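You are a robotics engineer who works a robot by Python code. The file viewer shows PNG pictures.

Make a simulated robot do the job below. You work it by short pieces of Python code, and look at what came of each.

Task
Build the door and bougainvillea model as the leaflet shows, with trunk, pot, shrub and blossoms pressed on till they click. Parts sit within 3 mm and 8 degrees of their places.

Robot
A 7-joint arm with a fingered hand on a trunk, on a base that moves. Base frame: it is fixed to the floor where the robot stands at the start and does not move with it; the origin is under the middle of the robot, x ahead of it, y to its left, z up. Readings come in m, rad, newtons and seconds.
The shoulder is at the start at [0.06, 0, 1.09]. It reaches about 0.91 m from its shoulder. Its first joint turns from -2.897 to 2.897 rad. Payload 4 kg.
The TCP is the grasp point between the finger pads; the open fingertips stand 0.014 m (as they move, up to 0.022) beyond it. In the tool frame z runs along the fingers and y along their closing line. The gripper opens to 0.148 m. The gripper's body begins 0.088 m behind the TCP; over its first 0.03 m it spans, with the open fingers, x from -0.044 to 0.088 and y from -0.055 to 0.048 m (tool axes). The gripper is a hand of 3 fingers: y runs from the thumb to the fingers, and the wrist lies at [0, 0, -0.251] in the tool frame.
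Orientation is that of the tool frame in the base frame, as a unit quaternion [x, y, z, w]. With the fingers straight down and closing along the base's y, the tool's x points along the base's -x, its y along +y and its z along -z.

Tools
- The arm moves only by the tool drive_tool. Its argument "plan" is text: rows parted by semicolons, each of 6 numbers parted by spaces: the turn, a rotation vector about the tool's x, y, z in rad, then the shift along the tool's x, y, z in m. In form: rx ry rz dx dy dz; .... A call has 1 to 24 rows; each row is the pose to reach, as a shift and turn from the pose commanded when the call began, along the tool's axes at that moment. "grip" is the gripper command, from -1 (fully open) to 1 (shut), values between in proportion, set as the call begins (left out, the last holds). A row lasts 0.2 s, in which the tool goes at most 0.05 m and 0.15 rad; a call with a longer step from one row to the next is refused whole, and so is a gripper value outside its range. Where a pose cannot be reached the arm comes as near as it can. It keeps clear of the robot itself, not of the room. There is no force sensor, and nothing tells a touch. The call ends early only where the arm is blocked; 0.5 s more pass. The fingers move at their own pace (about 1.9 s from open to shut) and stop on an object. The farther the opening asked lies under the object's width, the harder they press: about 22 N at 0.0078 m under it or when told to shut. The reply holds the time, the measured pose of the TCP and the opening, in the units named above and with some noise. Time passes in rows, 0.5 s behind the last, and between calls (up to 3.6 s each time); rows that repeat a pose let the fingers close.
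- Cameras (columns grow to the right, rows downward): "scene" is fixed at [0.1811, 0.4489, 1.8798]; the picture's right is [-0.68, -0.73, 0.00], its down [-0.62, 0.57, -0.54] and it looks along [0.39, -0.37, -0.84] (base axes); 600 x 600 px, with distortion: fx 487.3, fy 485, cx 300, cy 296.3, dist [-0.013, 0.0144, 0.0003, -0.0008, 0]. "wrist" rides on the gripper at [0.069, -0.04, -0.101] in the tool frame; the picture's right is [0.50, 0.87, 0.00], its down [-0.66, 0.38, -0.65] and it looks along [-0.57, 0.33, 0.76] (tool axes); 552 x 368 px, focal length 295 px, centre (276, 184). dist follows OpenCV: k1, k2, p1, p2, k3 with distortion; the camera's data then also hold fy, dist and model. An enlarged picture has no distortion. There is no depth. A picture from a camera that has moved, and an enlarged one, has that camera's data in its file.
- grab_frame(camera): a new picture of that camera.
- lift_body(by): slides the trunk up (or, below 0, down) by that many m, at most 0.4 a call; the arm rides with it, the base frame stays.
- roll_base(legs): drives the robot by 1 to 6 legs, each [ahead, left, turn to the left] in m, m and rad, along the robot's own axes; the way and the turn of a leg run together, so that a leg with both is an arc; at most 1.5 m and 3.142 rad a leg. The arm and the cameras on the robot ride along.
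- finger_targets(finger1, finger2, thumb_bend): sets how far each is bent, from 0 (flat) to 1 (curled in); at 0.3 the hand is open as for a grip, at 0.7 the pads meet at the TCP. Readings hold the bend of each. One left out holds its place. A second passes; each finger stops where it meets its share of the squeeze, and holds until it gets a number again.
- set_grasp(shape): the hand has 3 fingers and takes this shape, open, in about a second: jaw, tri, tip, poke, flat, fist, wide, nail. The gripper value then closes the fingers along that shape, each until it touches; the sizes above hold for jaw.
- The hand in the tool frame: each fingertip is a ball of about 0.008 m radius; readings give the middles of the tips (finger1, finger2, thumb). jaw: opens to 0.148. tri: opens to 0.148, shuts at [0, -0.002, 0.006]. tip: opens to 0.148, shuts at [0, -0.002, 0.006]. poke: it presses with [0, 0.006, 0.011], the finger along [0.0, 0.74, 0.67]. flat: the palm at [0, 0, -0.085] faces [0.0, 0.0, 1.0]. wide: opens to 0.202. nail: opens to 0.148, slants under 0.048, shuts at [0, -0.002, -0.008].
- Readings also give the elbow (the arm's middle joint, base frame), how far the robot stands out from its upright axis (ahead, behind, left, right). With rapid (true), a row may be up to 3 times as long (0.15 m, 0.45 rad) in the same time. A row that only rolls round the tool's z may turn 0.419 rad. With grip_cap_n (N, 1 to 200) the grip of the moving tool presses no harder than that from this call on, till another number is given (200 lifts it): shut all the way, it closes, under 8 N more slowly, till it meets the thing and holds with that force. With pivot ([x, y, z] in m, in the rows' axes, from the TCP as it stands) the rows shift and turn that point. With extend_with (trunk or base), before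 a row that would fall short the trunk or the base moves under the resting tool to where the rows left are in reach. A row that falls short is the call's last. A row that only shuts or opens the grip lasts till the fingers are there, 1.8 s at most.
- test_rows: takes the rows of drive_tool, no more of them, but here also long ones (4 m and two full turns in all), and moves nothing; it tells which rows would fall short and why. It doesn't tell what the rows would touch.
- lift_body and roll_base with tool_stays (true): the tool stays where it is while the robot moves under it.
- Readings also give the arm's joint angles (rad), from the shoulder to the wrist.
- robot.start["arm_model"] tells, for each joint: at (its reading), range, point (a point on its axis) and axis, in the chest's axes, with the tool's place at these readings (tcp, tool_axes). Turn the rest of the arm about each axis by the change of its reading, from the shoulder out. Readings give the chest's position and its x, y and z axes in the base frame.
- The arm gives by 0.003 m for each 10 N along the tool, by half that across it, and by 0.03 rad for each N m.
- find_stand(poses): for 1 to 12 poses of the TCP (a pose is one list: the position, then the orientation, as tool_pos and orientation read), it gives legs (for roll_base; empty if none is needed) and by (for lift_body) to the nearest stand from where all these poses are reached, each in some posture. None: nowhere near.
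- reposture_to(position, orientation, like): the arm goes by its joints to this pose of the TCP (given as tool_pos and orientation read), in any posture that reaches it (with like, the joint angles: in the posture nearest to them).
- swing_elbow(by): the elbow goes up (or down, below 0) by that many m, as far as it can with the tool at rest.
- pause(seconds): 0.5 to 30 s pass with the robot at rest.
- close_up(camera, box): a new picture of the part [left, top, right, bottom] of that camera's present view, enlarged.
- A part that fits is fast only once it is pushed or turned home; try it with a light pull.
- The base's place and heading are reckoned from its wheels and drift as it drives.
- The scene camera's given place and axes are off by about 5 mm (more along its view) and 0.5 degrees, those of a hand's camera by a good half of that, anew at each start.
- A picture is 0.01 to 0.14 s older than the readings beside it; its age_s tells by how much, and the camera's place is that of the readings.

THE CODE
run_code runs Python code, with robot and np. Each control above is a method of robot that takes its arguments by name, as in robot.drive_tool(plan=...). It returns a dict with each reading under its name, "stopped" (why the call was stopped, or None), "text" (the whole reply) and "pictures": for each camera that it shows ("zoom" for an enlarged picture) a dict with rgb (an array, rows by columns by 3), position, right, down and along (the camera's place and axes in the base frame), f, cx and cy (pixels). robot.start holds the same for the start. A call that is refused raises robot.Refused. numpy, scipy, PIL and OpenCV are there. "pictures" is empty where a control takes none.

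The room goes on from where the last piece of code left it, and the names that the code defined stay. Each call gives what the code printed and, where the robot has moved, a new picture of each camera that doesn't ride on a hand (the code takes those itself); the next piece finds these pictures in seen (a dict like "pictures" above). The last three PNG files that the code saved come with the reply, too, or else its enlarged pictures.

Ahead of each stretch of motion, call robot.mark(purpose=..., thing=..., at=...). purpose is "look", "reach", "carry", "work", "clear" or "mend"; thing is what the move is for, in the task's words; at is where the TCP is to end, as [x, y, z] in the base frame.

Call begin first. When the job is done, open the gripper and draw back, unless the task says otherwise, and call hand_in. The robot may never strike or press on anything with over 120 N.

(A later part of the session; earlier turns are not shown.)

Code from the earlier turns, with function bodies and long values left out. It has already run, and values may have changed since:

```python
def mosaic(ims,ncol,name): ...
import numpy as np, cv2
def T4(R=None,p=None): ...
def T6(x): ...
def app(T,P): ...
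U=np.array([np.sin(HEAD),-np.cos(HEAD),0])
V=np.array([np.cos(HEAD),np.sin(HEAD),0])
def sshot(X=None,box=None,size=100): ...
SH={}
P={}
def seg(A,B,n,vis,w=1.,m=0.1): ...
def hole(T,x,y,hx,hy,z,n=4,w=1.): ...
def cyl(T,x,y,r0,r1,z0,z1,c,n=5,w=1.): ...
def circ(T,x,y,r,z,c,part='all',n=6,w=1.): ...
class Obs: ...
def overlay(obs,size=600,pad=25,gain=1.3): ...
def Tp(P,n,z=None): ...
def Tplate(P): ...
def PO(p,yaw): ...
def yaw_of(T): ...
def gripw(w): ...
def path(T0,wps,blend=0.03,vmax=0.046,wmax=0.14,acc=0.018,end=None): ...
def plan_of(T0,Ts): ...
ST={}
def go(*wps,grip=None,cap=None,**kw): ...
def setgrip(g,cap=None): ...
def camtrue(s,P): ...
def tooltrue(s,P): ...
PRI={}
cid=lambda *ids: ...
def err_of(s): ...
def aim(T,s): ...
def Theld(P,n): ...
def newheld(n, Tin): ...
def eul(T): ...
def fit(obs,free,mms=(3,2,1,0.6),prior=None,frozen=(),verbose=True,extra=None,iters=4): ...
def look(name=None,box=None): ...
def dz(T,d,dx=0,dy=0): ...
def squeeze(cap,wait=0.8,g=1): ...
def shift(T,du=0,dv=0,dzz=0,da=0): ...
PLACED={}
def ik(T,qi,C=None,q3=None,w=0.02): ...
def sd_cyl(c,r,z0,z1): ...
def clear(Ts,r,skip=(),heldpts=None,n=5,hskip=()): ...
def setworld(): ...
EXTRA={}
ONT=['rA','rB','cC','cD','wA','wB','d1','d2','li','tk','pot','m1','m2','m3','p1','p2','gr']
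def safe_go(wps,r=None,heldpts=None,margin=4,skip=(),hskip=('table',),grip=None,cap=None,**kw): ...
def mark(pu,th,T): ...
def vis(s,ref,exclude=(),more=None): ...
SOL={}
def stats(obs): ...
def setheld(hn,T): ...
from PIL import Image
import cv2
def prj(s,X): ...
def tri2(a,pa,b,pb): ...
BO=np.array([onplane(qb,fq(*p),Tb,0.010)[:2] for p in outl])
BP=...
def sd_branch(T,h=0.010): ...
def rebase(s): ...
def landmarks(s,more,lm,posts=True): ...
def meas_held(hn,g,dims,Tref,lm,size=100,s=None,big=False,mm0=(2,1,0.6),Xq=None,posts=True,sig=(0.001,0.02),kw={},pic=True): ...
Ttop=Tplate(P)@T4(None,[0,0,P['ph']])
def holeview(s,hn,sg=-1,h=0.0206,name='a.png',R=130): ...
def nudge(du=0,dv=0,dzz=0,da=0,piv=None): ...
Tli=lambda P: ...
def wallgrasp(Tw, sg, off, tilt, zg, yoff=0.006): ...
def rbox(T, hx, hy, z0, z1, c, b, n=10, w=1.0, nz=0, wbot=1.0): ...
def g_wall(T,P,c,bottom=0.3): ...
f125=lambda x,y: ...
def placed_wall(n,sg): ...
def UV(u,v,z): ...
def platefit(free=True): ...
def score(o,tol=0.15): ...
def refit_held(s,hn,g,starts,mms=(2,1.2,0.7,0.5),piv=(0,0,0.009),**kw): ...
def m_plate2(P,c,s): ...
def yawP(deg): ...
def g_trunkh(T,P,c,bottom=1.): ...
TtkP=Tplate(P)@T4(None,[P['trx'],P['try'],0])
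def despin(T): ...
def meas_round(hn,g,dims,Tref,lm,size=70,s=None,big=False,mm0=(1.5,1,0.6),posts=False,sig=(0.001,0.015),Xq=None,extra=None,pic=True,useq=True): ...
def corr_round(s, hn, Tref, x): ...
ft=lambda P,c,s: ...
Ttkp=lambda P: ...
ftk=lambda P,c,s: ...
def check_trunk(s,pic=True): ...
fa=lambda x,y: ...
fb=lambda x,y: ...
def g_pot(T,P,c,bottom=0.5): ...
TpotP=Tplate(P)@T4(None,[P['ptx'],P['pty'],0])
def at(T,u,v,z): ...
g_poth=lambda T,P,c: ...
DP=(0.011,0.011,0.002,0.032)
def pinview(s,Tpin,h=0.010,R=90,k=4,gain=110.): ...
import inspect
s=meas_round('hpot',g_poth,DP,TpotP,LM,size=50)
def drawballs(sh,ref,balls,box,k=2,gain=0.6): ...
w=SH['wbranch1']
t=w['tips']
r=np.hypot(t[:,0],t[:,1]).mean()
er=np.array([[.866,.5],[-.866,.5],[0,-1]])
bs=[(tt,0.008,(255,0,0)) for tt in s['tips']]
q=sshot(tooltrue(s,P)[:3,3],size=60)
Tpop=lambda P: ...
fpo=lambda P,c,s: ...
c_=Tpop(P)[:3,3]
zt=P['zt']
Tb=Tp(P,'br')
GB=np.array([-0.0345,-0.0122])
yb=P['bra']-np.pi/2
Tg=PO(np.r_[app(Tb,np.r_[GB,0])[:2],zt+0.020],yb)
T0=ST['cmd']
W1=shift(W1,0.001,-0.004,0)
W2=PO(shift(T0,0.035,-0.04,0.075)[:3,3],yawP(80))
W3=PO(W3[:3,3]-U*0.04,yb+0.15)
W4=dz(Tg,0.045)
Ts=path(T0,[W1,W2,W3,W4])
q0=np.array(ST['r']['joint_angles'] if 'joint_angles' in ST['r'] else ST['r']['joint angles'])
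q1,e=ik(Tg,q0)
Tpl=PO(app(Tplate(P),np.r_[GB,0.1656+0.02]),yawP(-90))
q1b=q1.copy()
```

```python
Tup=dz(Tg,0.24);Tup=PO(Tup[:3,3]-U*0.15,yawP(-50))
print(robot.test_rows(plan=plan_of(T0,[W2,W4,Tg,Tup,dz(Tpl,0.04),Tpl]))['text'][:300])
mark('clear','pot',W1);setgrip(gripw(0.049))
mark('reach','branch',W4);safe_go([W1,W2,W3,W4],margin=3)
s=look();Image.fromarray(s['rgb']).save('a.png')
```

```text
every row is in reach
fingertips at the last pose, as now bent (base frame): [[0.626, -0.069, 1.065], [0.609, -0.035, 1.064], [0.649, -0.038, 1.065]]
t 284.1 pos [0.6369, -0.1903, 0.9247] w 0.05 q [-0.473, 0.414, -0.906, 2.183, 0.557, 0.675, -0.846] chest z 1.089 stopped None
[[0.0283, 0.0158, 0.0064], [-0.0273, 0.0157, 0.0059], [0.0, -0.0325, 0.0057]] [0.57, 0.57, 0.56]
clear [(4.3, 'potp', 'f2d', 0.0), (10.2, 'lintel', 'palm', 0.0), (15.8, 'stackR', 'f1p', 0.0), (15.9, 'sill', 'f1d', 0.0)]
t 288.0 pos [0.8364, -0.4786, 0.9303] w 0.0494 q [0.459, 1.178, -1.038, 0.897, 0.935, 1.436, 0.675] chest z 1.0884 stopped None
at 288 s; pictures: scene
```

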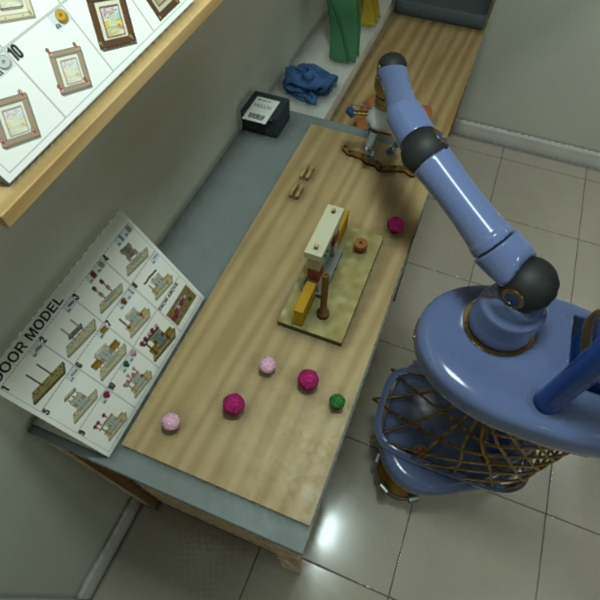

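```python
sB=s;SH['wbranch2']=s
qB=sshot(app(Tb,np.array([-0.03,-0.01,0.005])),size=84)
im=np.clip((s['rgb']/200.)**0.7*255,0,255).astype(np.uint8).copy()
p,_=prj(s,app(Tb,np.c_[np.array(BO),np.full(28,0.010)]))
for a in p: cv2.circle(im,(int(a[0]),int(a[1])),4,(255,0,0),-1)
Image.fromarray(im).save('b.png')
im=cv2.resize(np.clip((qB['rgb']/200.)**0.7*255,0,255).astype(np.uint8),None,fx=3,fy=3,interpolation=cv2.INTER_CUBIC)
p,_=prj(qB,app(Tb,np.c_[np.array(BO),np.full(28,0.010)]))
for a in p: cv2.circle(im,(int(a[0]*3+1),int(a[1]*3+1)),3,(255,0,0),-1)
Image.fromarray(im[400:1400]).save('c.png')
```

```text
at 288 s; pictures: c.png
```

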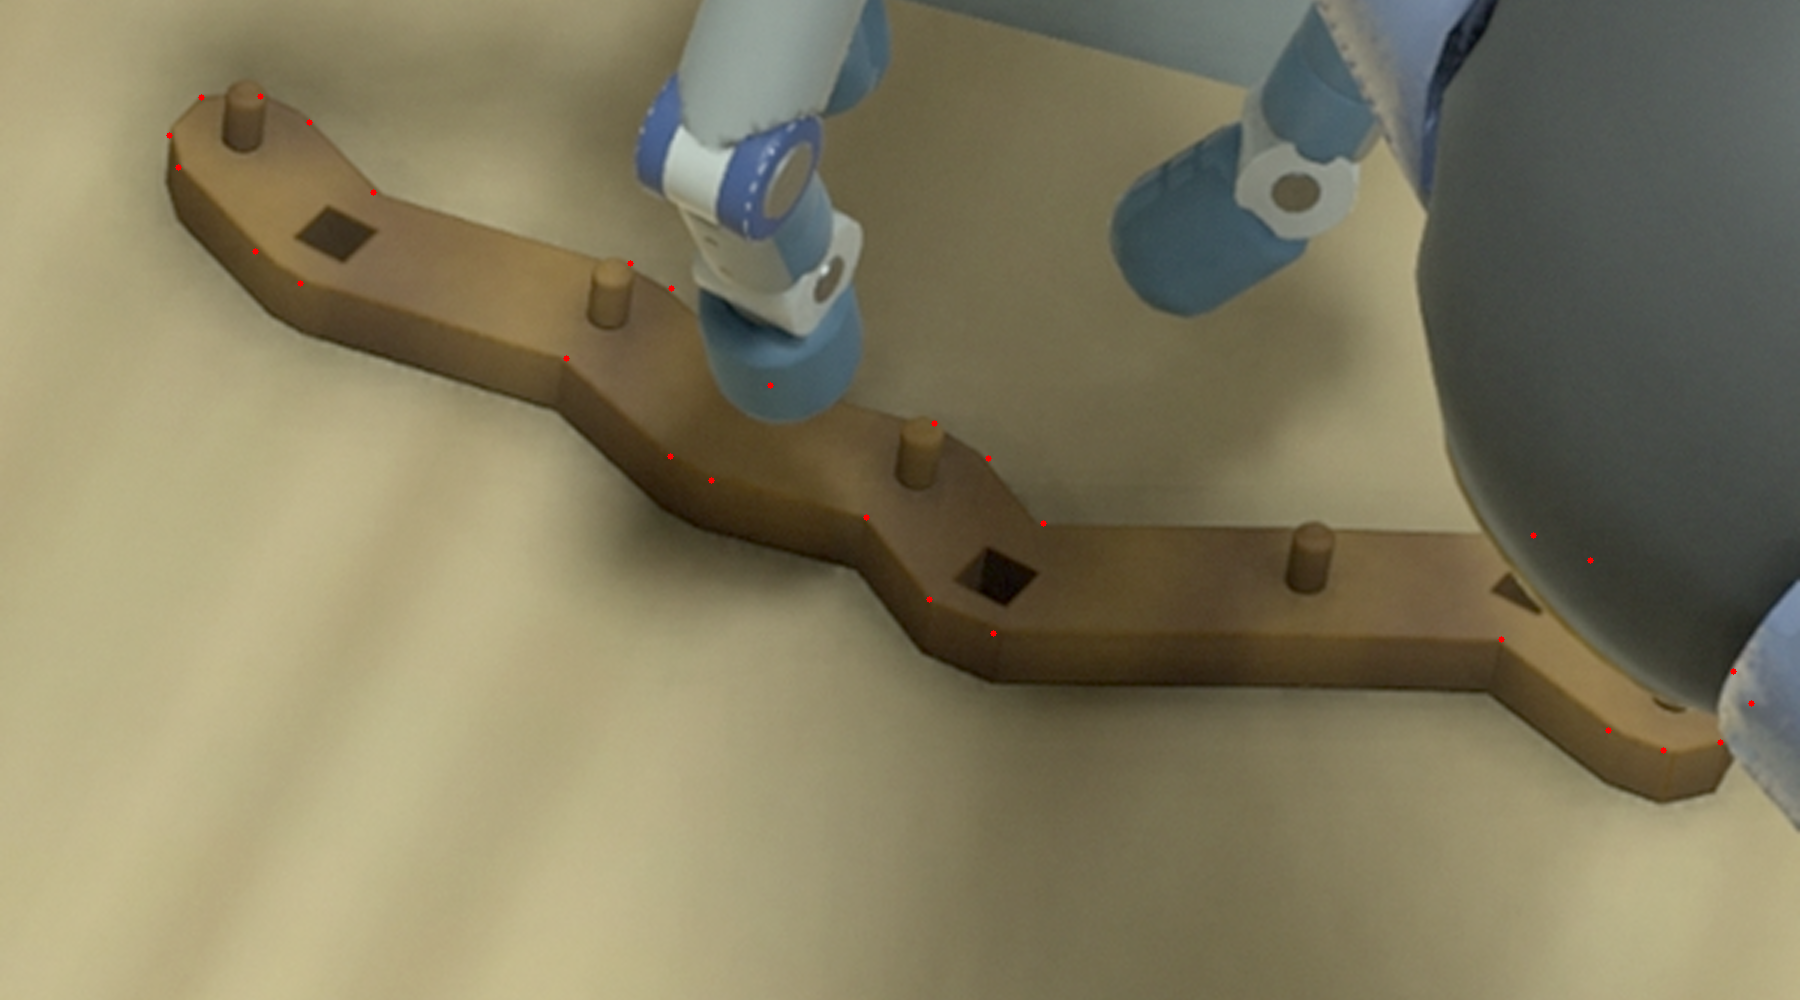

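```python
Image.open('b.png').resize((1656,1104),Image.LANCZOS).save('a.png')
e=seg(np.zeros(3),np.ones(3),3) if False else None
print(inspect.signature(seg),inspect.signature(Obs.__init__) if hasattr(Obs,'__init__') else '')
c=np.array([0,0,1.]);L=hole(np.eye(4),0,0,.004,.004,0.01);print(len(L),[type(x) for x in L[0]],[np.shape(x) for x in L[0]]);print(L[0])
```

```text
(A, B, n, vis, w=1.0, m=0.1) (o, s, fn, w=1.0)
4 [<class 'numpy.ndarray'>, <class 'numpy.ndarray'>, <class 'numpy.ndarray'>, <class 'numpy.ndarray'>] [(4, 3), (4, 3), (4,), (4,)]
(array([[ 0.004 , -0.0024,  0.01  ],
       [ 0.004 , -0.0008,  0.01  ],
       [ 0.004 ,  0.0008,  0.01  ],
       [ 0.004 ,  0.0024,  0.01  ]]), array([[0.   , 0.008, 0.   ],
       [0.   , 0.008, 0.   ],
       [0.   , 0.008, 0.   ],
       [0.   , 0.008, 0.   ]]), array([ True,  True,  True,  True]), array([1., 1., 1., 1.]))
at 288 s; pictures: a.png
```

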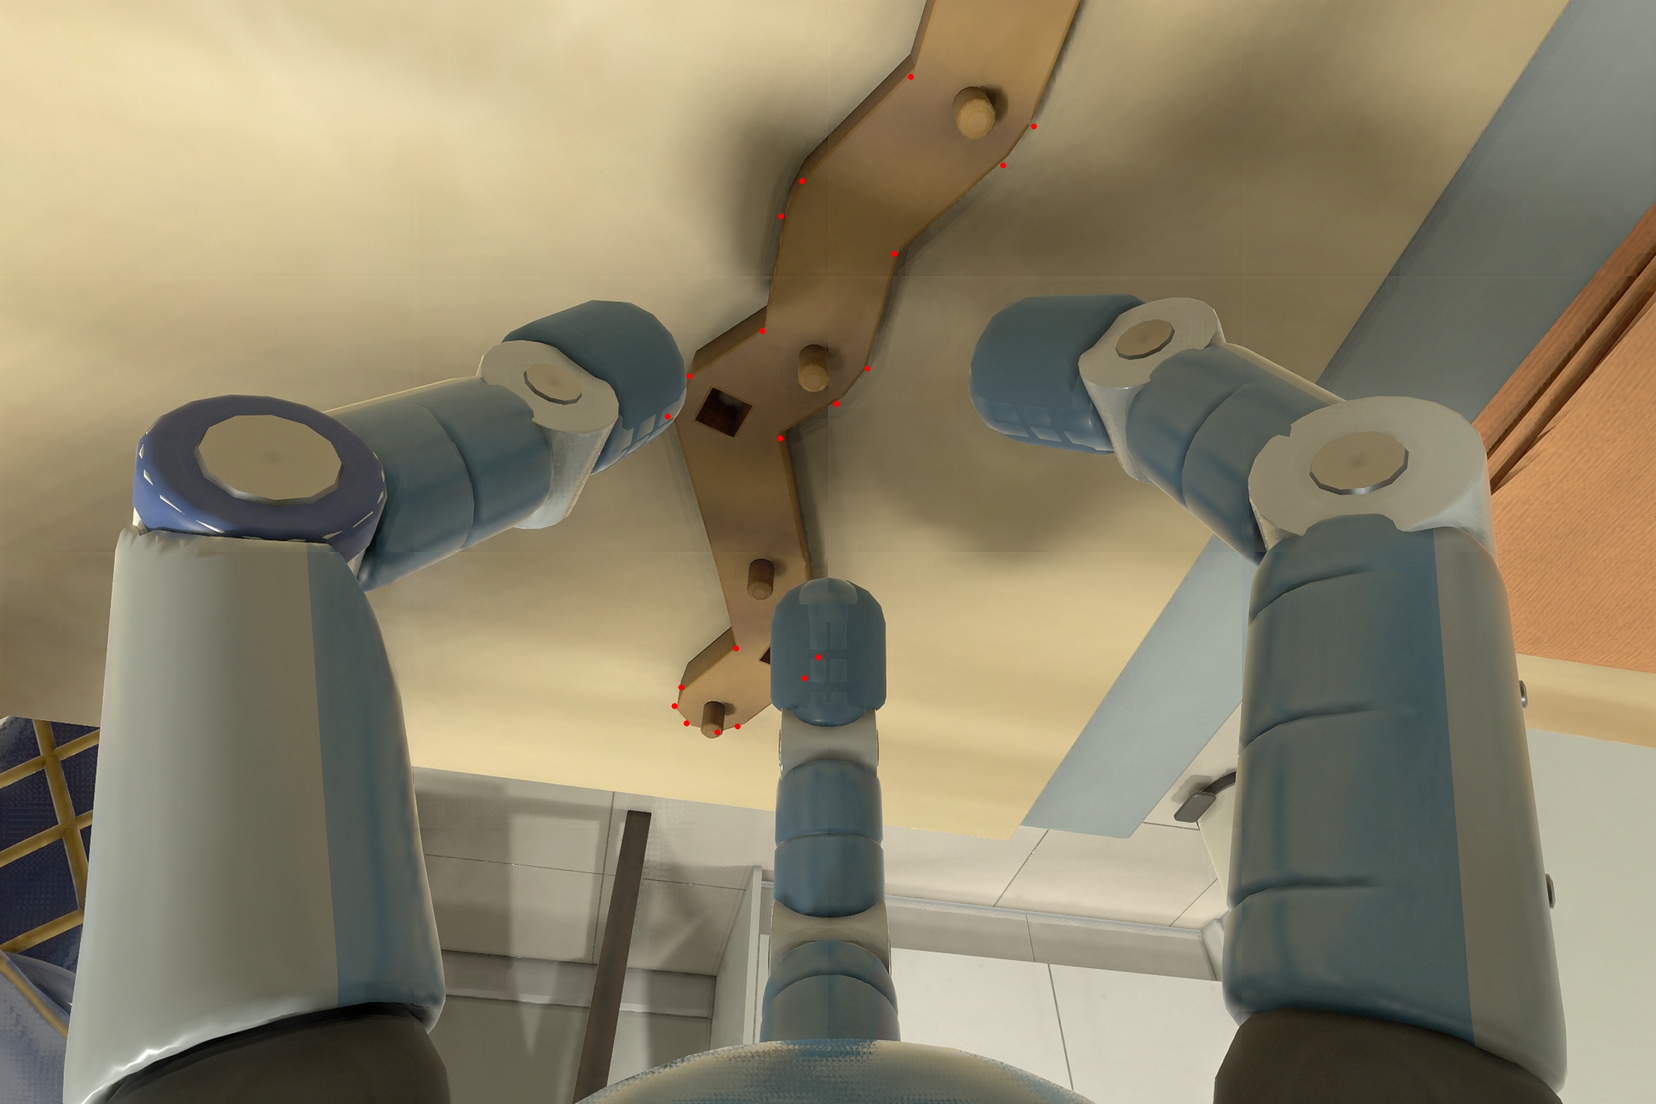

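```python
for i,b in enumerate(np.array(BO)): P['bo%dx'%i],P['bo%dy'%i]=b
for k,b in BP.items(): P['b%sx'%k],P['b%sy'%k]=b
P.update(brh=0.010,brb=0.0007,brhw=0.0045,brtw=0.004,brpr=0.003,brph=0.008,brtx=P['trx'],brty=P['try'])
def bout(P): return np.array([[P['bo%dx'%i],P['bo%dy'%i]] for i in range(28)])
BO0=np.array(BO).copy();NSEG=[max(2,int(np.linalg.norm(BO0[(i+1)%28]-BO0[i])/0.004)) for i in range(28)]
def g_branch(T,P,c,bottom=0.5,pins=(1,2,3,4,5),holes=True):
    B=bout(P);h=P['brh'];b=P['brb'];cl=app(np.linalg.inv(T),c);L=[]
    for i in range(28):
        a0,a1=B[i],B[(i+1)%28];d=a1-a0;n=np.array([d[1],-d[0]])/np.linalg.norm(d);m=(a0+a1)/2;f=n@(cl[:2]-m)
        L.append(seg(app(T,np.r_[a0,0.0002]),app(T,np.r_[a1,0.0002]),NSEG[i],f>0.012,w=bottom,m=0.15))
        o,z=(-b,h) if -f>cl[2]-h else (0,h-b)
        L.append(seg(app(T,np.r_[a0+o*n,z]),app(T,np.r_[a1+o*n,z]),NSEG[i],f<-0.002,w=1.,m=0.15))
    if holes:
        L+=hole(T,P['pd'],0,P['brhw'],P['brhw'],h,w=1.5)+hole(T,-P['pd'],0,P['brhw'],P['brhw'],h,w=1.5)+hole(T,P['brtx'],P['brty'],P['brtw'],P['brtw'],h,w=1.5)
    for k in pins:
        x,y=P['bp%dx'%k],P['bp%dy'%k]
        L+=cyl(T,x,y,P['brpr'],P['brpr'],h+0.0008,h+P['brph']-0.002,c,n=4)+circ(T,x,y,P['brpr'],h,c,'near',n=3,w=0.6)
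    return L
fbr=lambda P,c,s:g_branch(Tp(P,'br'),P,c)
w1=SH['wbranch1'];q1=SH['sbranch2']
oB=[Obs(vis(sB,sB),fbr),Obs(vis(qB,sB),fbr),Obs(q1,fbr),Obs(w1,fbr)]
fit(oB[1:3],['brx','bry','bra'],mms=(2,1,0.6),prior=PRI)
fit(oB[:1],cid(sB['id']),mms=(3,2,1,0.6),prior=PRI)
fit(oB[3:],cid(w1['id']),mms=(3,2,1,0.6),prior=PRI)
shape=['bo%d%s'%(i,a) for i in range(28) for a in 'xy']+['bp%d%s'%(i,a) for i in range(1,6) for a in 'xy']+['brh','brhw','brtw','brtx','brty','brpr']
pr=dict(PRI);pr.update({n:(P[n],0.001) for n in shape})
fit(oB,['brx','bry','bra']+shape+cid(sB['id'],w1['id']),mms=(1.2,0.8,0.5),prior=pr,verbose=False)
print({n:round(P[n]*1000,2) for n in shape[56:]},stats(oB),eul(err_of(sB)),[round(P[n]*1000,2) for n in cid(sB['id'])])
mosaic([overlay([o],size=800) for o in oB],2,'m.png')
```

```text
brx=867.30(0.03)  bry=-463.93(0.03)  bra=146.46(0.41)
med|res| mm, n: [(0.24, 220), (0.28, 241)]
cw160_0=-1.59(0.06)  cw160_1=0.27(0.11)  cw160_2=0.67(0.13)  cw160_3=-0.73(1.68)  cw160_4=4.24(1.20)  cw160_5=6.21(0.41)
med|res| mm, n: [(0.18, 146)]
cw71_0=-0.55(0.36)  cw71_1=0.12(0.32)  cw71_2=0.33(0.35)  cw71_3=-2.98(1.35)  cw71_4=-1.62(1.63)  cw71_5=2.70(1.17)
med|res| mm, n: [(0.21, 103)]
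{'bp1x': np.float64(-141.79), 'bp1y': np.float64(-37.9), 'bp2x': np.float64(-89.81), 'bp2y': np.float64(-25.97), 'bp3x': np.float64(-35.92), 'bp3y': np.float64(-9.86), 'bp4x': np.float64(16.08), 'bp4y': np.float64(-10.13), 'bp5x': np.float64(77.9), 'bp5y': np.float64(-8.07), 'brh': np.float64(10.3), 'brhw': np.float64(4.38), 'brtw': np.float64(3.93), 'brtx': np.float64(-114.89), 'brty': np.float64(-43.71), 'brpr': np.float64(2.96)} [(0.04, 151), (0.07, 221), (0.07, 241), (0.03, 102)] [ 2.94 -2.73 -0.44 -0.15  0.54 -0.01] [np.float64(-1.32), np.float64(-0.15), np.float64(0.14), np.float64(-0.8), np.float64(2.66), np.float64(1.84)]
at 288 s; pictures: m.png
```

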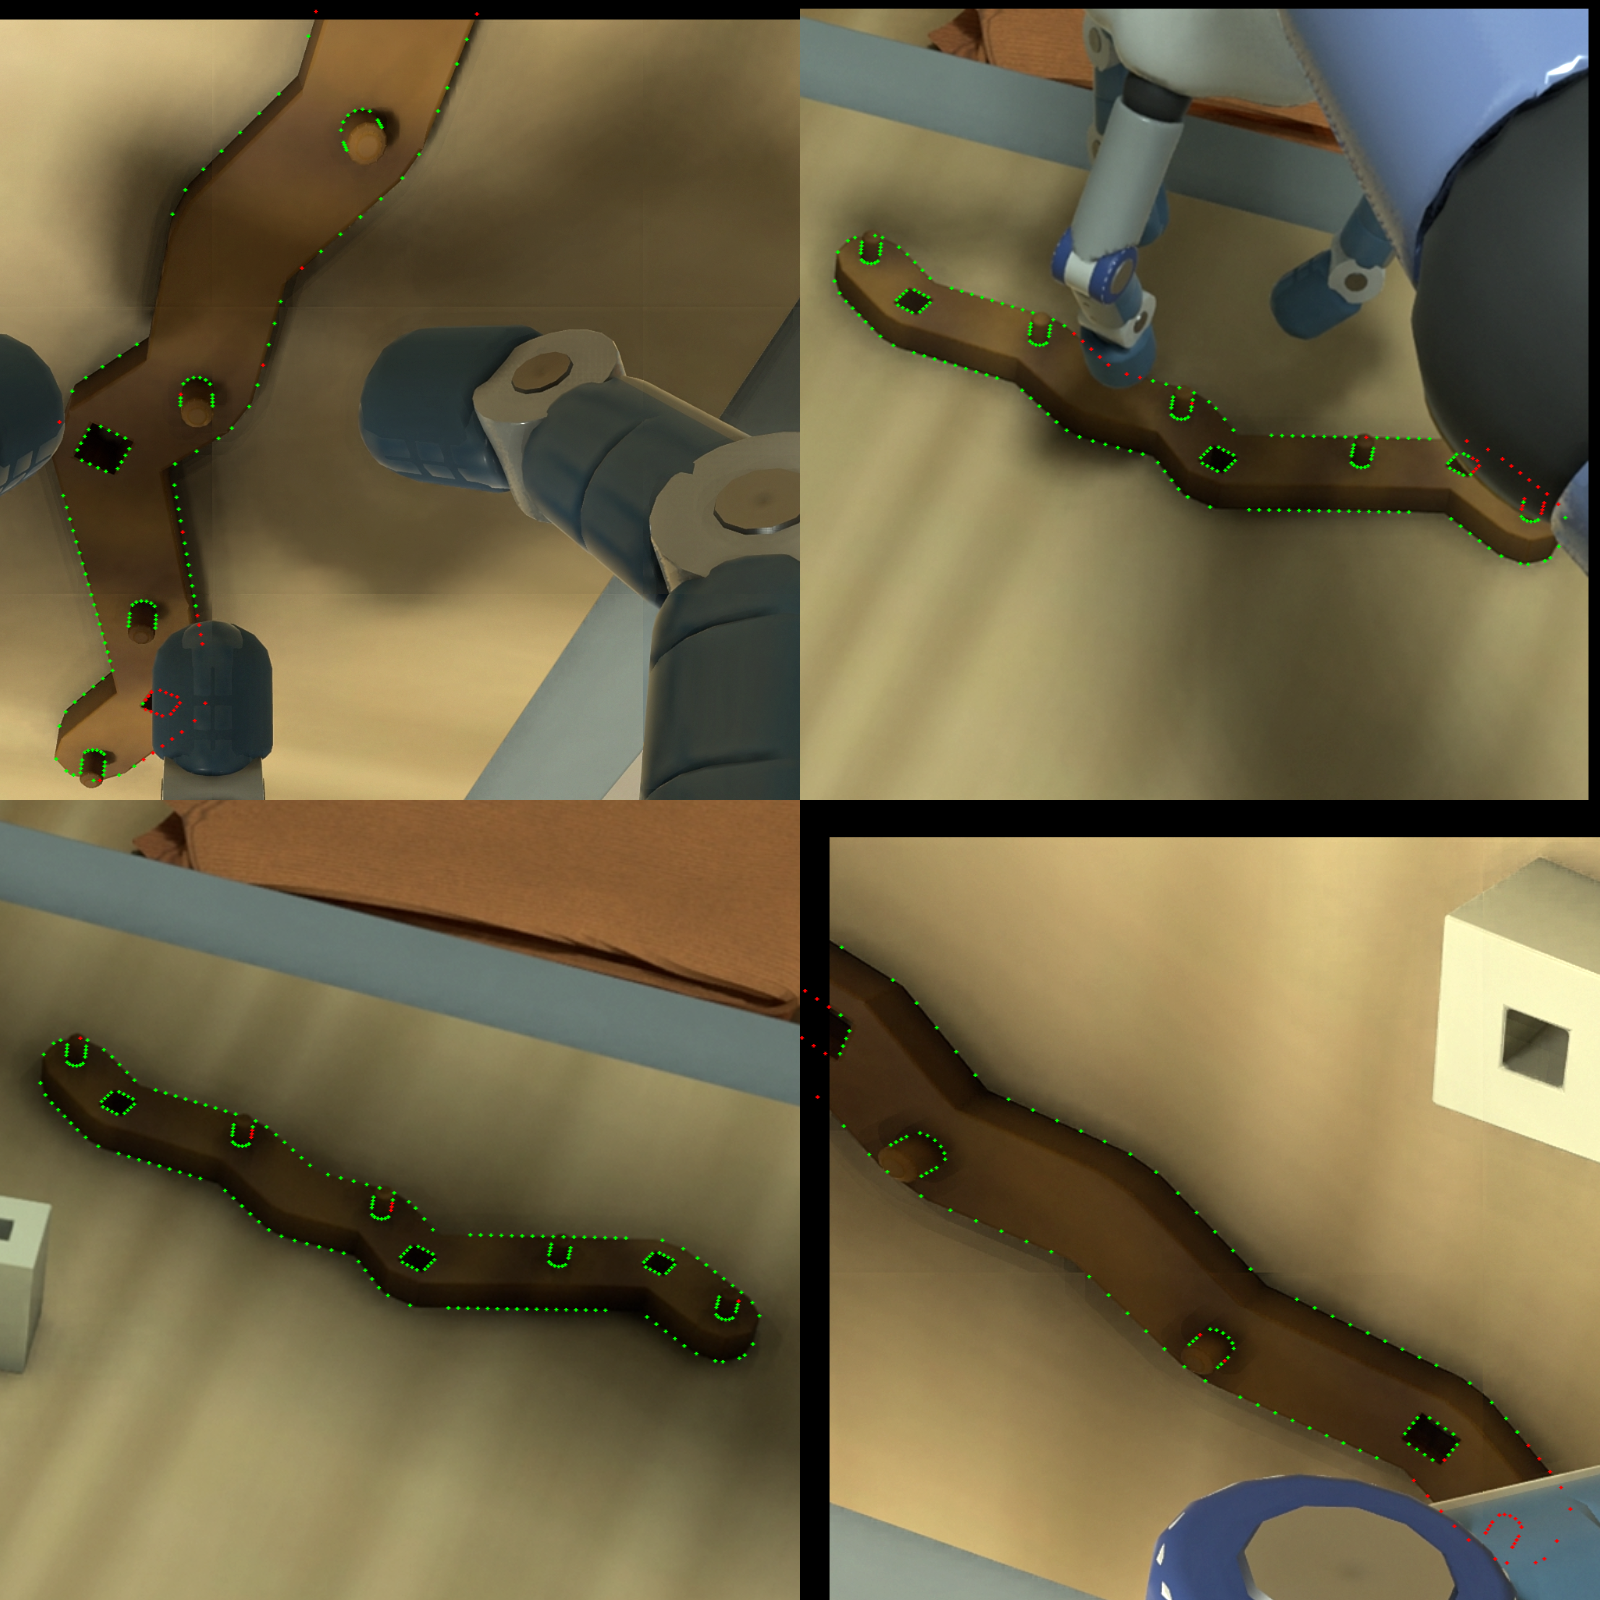

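```python
B=bout(P)
def sd2(X):
    best=(9,None)
    for i in range(28):
        a,b=B[i],B[(i+1)%28];t=np.clip((X-a)@(b-a)/((b-a)@(b-a)),0,1);d=X-a-t*(b-a);n=np.linalg.norm(d)
        if n<best[0]: best=(n,d/n,a+t*(b-a))
    return best
def touch(c,ang,R=0.0095):
    e=np.array([np.cos(ang),np.sin(ang)])
    for r in np.arange(0.045,0.005,-0.0001):
        d,n,p=sd2(c+e*r)
        if d<R: return r,np.degrees(np.arccos(n@e)),p
for cx in (-0.037,-0.035,-0.033):
  for cy in (-0.0115,-0.013):
    for ya in (-96,-90,-84):
        o=[touch(np.array([cx,cy]),np.radians(ya+k)) for k in (60,-60,180)]
        print(cx,cy,ya,[(round(a*1000,1),int(b),np.round(p*1000).tolist()) for a,b,p in o])
print(np.round(B*1000,1).tolist())
```

```text
-0.037 -0.0115 -96 [(np.float64(23.9), 36, [-20.0, -17.0]), (np.float64(45.0), 77, [-78.0, -30.0]), (np.float64(23.2), 20, [-39.0, 3.0])]
-0.037 -0.0115 -90 [(np.float64(26.1), 42, [-17.0, -16.0]), (np.float64(45.0), 96, [-78.0, -31.0]), (np.float64(24.3), 26, [-41.0, 4.0])]
-0.037 -0.0115 -84 [(np.float64(29.1), 48, [-13.0, -14.0]), (np.float64(45.0), 90, [-79.0, -31.0]), (np.float64(25.8), 32, [-44.0, 6.0])]
-0.037 -0.013 -96 [(np.float64(22.1), 36, [-22.0, -17.0]), (np.float64(45.0), 102, [-78.0, -31.0]), (np.float64(24.6), 20, [-39.0, 3.0])]
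-0.037 -0.013 -90 [(np.float64(24.2), 42, [-19.0, -16.0]), (np.float64(45.0), 96, [-79.0, -31.0]), (np.float64(25.8), 26, [-41.0, 4.0])]
-0.037 -0.013 -84 [(np.float64(26.9), 48, [-15.0, -15.0]), (np.float64(19.4), 27, [-48.0, -16.0]), (np.float64(27.4), 32, [-44.0, 6.0])]
-0.035 -0.0115 -96 [(np.float64(23.2), 36, [-19.0, -16.0]), (np.float64(45.0), 102, [-76.0, -29.0]), (np.float64(23.6), 23, [-30.0, 3.0])]
-0.035 -0.0115 -90 [(np.float64(25.3), 42, [-16.0, -15.0]), (np.float64(45.0), 96, [-77.0, -30.0]), (np.float64(23.3), 26, [-39.0, 3.0])]
-0.035 -0.0115 -84 [(np.float64(33.1), 83, [-2.0, -16.0]), (np.float64(21.9), 27, [-49.0, -16.0]), (np.float64(24.7), 32, [-42.0, 5.0])]
-0.035 -0.013 -96 [(np.float64(21.4), 36, [-21.0, -17.0]), (np.float64(45.0), 102, [-77.0, -30.0]), (np.float64(25.1), 23, [-30.0, 3.0])]
-0.035 -0.013 -90 [(np.float64(23.3), 42, [-18.0, -16.0]), (np.float64(45.0), 96, [-78.0, -30.0]), (np.float64(24.8), 26, [-39.0, 3.0])]
-0.035 -0.013 -84 [(np.float64(26.0), 48, [-14.0, -15.0]), (np.float64(20.4), 27, [-47.0, -17.0]), (np.float64(26.3), 32, [-42.0, 5.0])]
-0.033 -0.0115 -96 [(np.float64(22.4), 36, [-18.0, -16.0]), (np.float64(45.0), 102, [-75.0, -28.0]), (np.float64(24.2), 23, [-28.0, 4.0])]
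-0.033 -0.0115 -90 [(np.float64(24.5), 42, [-15.0, -15.0]), (np.float64(45.0), 96, [-76.0, -29.0]), (np.float64(23.3), 17, [-30.0, 3.0])]
-0.033 -0.0115 -84 [(np.float64(38.2), 83, [5.0, -18.0]), (np.float64(22.9), 27, [-47.0, -17.0]), (np.float64(23.7), 32, [-40.0, 4.0])]
-0.033 -0.013 -96 [(np.float64(20.6), 36, [-19.0, -16.0]), (np.float64(45.0), 102, [-76.0, -29.0]), (np.float64(25.8), 23, [-27.0, 4.0])]
-0.033 -0.013 -90 [(np.float64(22.5), 42, [-16.0, -15.0]), (np.float64(45.0), 96, [-76.0, -29.0]), (np.float64(24.8), 17, [-30.0, 3.0])]
-0.033 -0.013 -84 [(np.float64(26.0), 83, [-6.0, -15.0]), (np.float64(21.4), 27, [-46.0, -17.0]), (np.float64(25.3), 32, [-40.0, 4.0])]
[[87.4, -3.1], [81.1, 1.9], [61.9, 9.0], [54.0, 10.2], [16.1, 0.8], [-6.9, 8.0], [-13.6, 8.0], [-35.1, 1.3], [-51.1, 9.3], [-62.0, 8.5], [-116.6, -32.7], [-138.7, -27.6], [-147.4, -28.9], [-152.0, -35.1], [-151.2, -43.2], [-144.7, -48.2], [-118.6, -54.6], [-108.8, -53.4], [-54.3, -13.1], [-41.0, -19.7], [-32.8, -20.4], [-10.2, -13.3], [12.7, -20.4], [18.6, -20.6], [55.7, -11.5], [72.5, -17.9], [82.0, -18.6], [88.2, -11.9]]
at 288 s; pictures: none, as the robot has not moved
```

```python
GB=np.array([-0.033,-0.0148]);GY=-87
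print([(round(a*1000,1),int(b),np.round(p*1000).tolist()) for a,b,p in [touch(GB,np.radians(GY+k)) for k in (60,-60,180)]])
print([round(sd2(GB+0.032*np.array([np.cos(np.radians(GY+k)),np.sin(np.radians(GY+k))]))[0]*1000,1) for k in (60,-60,180)])
Tb=Tp(P,'br');Tg=PO(np.r_[app(Tb,np.r_[GB,0])[:2],zt+0.020],P['bra']+np.radians(GY))
EXTRA['branch']=sd_branch(Tb);setworld()
T=aim(dz(Tg,0.012),sB);mark('reach','branch',T);go(T)
def see_br(s,pic=True):
    o=Obs(vis(s,s),fbr);pr=dict(PRI);pr.update({n:(0,0.002 if i<3 else 0.003) for i,n in enumerate(cid(s['id']))})
    fit([o],cid(s['id']),mms=(3,2,1,0.6),prior=pr,verbose=False)
    print('tool vs grasp',eul(np.linalg.inv(Tg)@tooltrue(s,P)),'err',eul(err_of(s)),stats([o]),'read z',round((s['read'][2,3]-zt)*1000,1),s['tips'][:,2])
    if pic: Image.fromarray(overlay([o],size=1000)).save('a.png')
s=look();see_br(s)
```

```text
[(np.float64(21.2), 45, [-17.0, -15.0]), (np.float64(20.2), 30, [-46.0, -17.0]), (np.float64(26.3), 29, [-39.0, 3.0])]
[np.float64(13.6), np.float64(12.1), np.float64(14.4)]
t 288.9 pos [0.836, -0.4844, 0.8965] w 0.0494 q [0.466, 1.248, -1.056, 0.894, 0.988, 1.408, 0.599] chest z 1.0918 stopped None
tool vs grasp [  0.2    0.32 -12.08  -0.24  -0.25  -0.18] err [ 3.14 -2.41 -0.52 -0.39  0.3  -0.2 ] [(0.05, 160)] read z 31.8 [0.0064 0.0059 0.0057]
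at 289 s; pictures: scene, a.png
```

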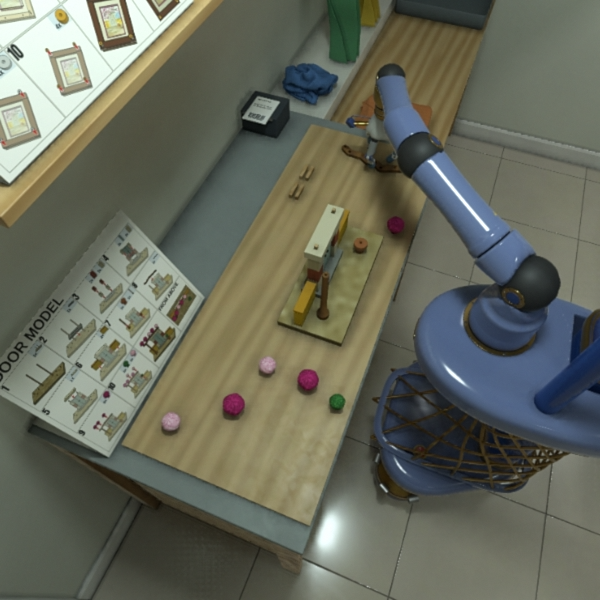

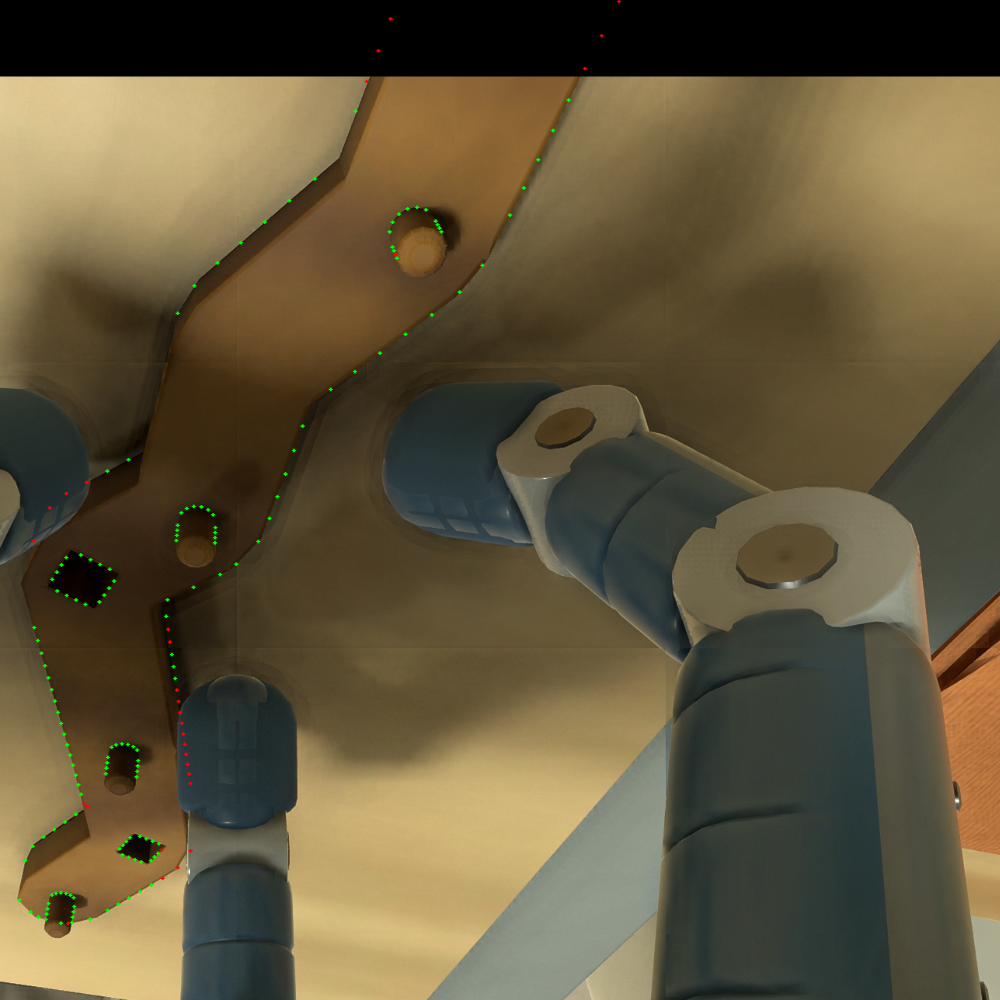

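```python
T=aim(dz(Tg,-0.0003),s);mark('reach','branch',T);go(T)
s=look();see_br(s,pic=False);print(s['tips'])
q=sshot(tooltrue(s,P)[:3,3],size=50)
mosaic([cv2.resize(np.clip((s['rgb'][250:1050,700:1500]/170.)**0.6*255,0,255).astype(np.uint8),(800,800)),cv2.resize(np.clip((q['rgb']/170.)**0.6*255,0,255).astype(np.uint8),(800,800),interpolation=cv2.INTER_CUBIC)],2,'m.png')
```

```text
t 289.6 pos [0.8363, -0.4844, 0.8858] w 0.0494 q [0.468, 1.258, -1.042, 0.908, 0.995, 1.384, 0.59] chest z 1.0917 stopped None
tool vs grasp [ 0.37 -0.16 -0.48  0.17  0.09 -0.2 ] err [ 3.5  -2.58 -1.3  -0.22  0.38 -0.39] [(0.04, 161)] read z 21.1 [0.0064 0.0059 0.0057]
[[ 0.0283  0.0158  0.0064]
 [-0.0273  0.0157  0.0059]
 [ 0.     -0.0325  0.0057]]
at 290 s; pictures: scene, m.png
```

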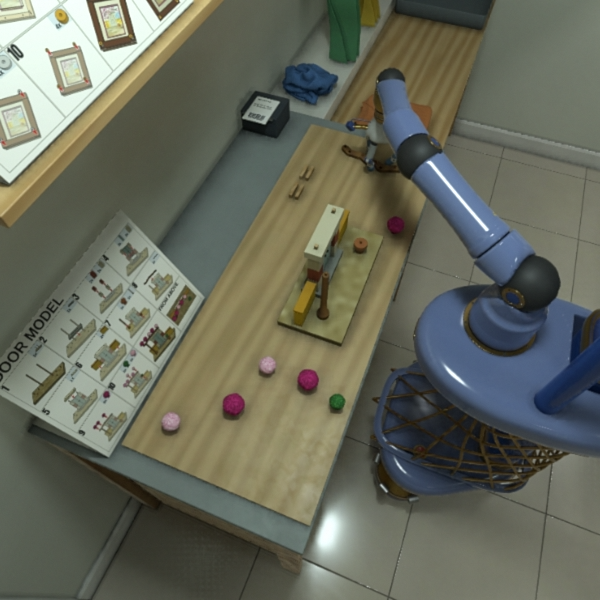

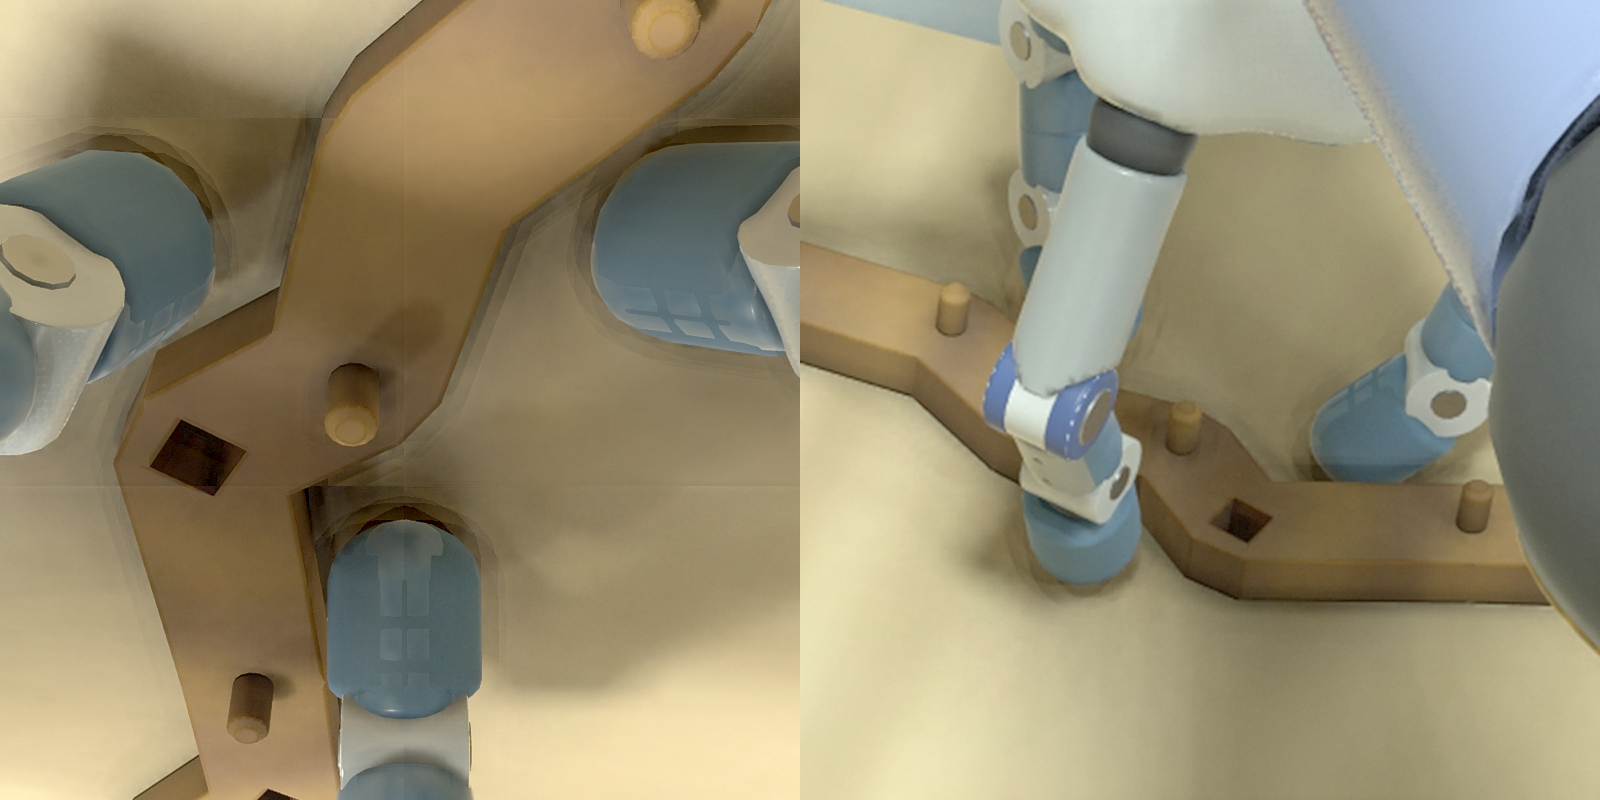

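```python
T=dz(ST['cmd'],-0.0013);mark('reach','branch',T);go(T)
s=look();see_br(s,pic=False);print(s['tips'])
```

```text
t 290.1 pos [0.8356, -0.4865, 0.8836] w 0.0496 q [0.473, 1.262, -1.04, 0.902, 0.995, 1.384, 0.592] chest z 1.0918 stopped None
tool vs grasp [ 0.13  1.49  0.25  0.09  0.1  -0.15] err [ 3.26 -0.93 -1.88 -0.3   0.4  -0.35] [(0.04, 155)] read z 18.9 [0.0064 0.0064 0.0057]
[[ 0.0283  0.0158  0.0064]
 [-0.0279  0.0146  0.0064]
 [ 0.     -0.0325  0.0057]]
at 290 s; pictures: scene, 3253_zoom.png, 3254_zoom.png, 3255_zoom.png
```

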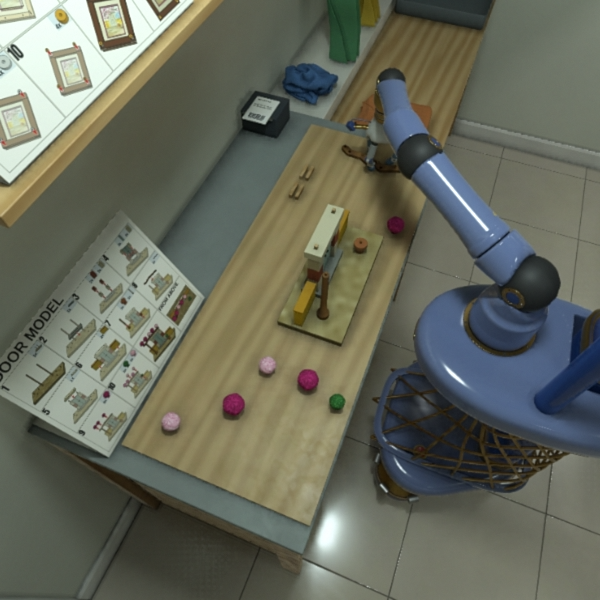

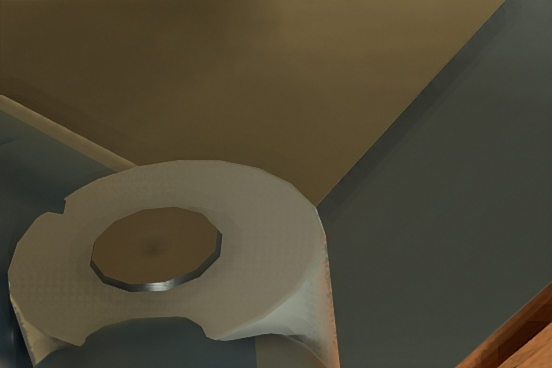

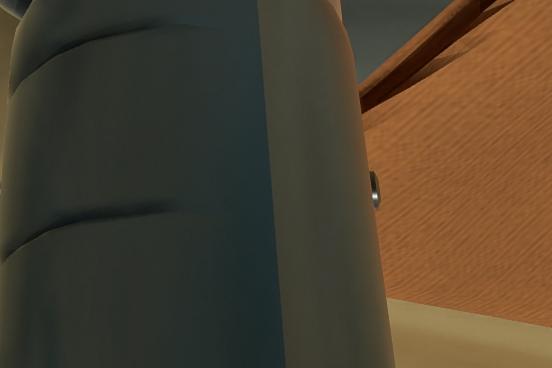

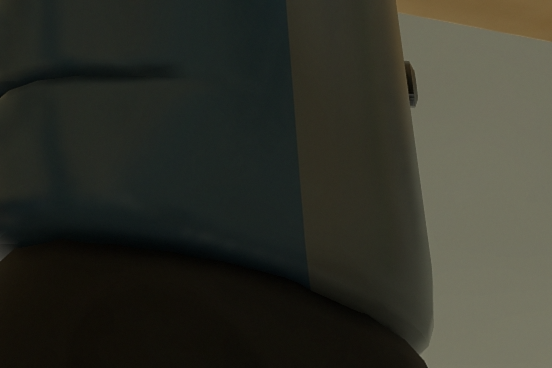

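```python
mark('reach','branch',ST['cmd']);squeeze(8,wait=0.8)
s=look()
newheld('hbr',np.linalg.inv(tooltrue(s,P))@Tb)
gbh=lambda T,P,c:g_branch(T,P,c,bottom=1.)
o=refit_held(s,'hbr',gbh,[[0,0,0,0,0,0],[0,2,0,0,0,0],[0,0,0,0,0,3],[0,0,0,0,0,-3],[0,2,0,0,0,3],[0,2,0,0,0,-3]],mms=(3,2,1.2,0.6))
print('vs table',eul(np.linalg.inv(Tb)@tooltrue(s,P)@Theld(P,'hbr')))
q=sshot(tooltrue(s,P)[:3,3],size=50)
mosaic([overlay(o,size=800),cv2.resize(np.clip((q['rgb']/170.)**0.6*255,0,255).astype(np.uint8),(800,800),interpolation=cv2.INTER_CUBIC)],2,'m.png')
```

```text
t 291.8 pos [0.8374, -0.4857, 0.8839] w 0.0259 q [0.471, 1.262, -1.04, 0.902, 0.995, 1.384, 0.59] chest z 1.0917 stopped None
292.6 [[0.0143, 0.0094, 0.0055], [-0.0137, 0.0095, 0.0047], [0.0, -0.02, 0.0057]] 0.0247
in hand [  33.48  -13.69   17.75   -1.89   -2.54 -174.03] score 39 [(0.1, 67)]
vs table [ 2.34 -1.78  1.14 -1.35 -1.28 -2.68]
at 293 s; pictures: scene, m.png
```

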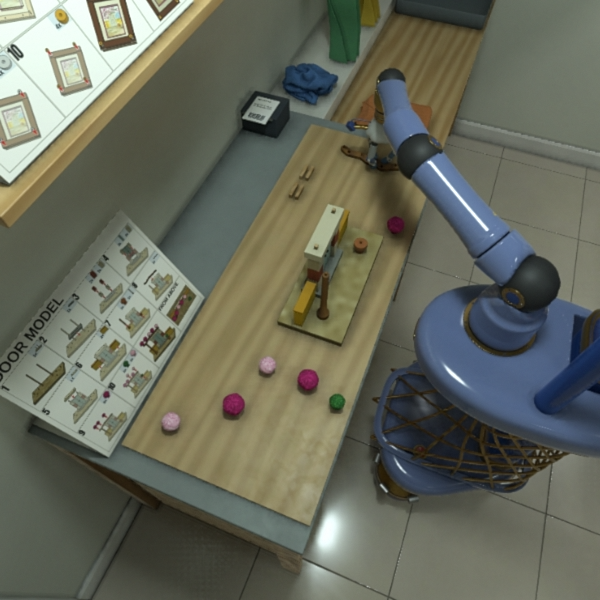

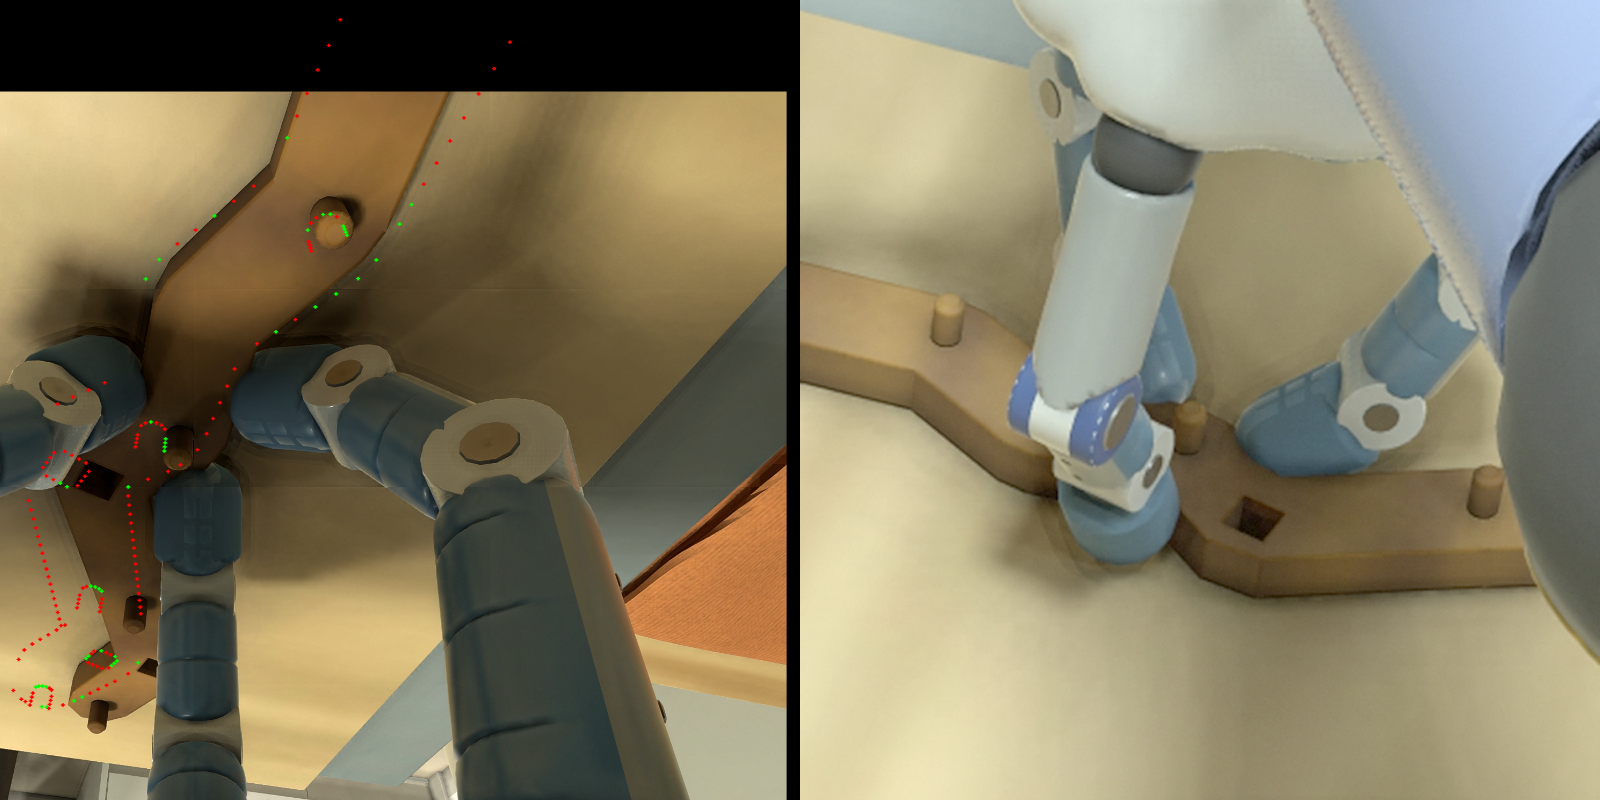

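```python
setheld('hbr',np.linalg.inv(tooltrue(s,P))@Tb)
o=refit_held(s,'hbr',gbh,[[x,y,0,0,0,a] for x in (-2.5,0,2.5) for y in (0,3) for a in (-6,-3,0,3)],mms=(3,2,1.2,0.6))
print('vs table',eul(np.linalg.inv(Tb)@tooltrue(s,P)@Theld(P,'hbr')))
Image.fromarray(overlay(o,size=1100)).save('a.png')
```

```text
in hand [ 34.02 -12.62  19.31  -0.43   1.8  179.21] score 116 [(0.04, 133)]
vs table [ 2.94 -2.82 -0.42 -0.87  0.24  4.04]
at 293 s; pictures: a.png
```

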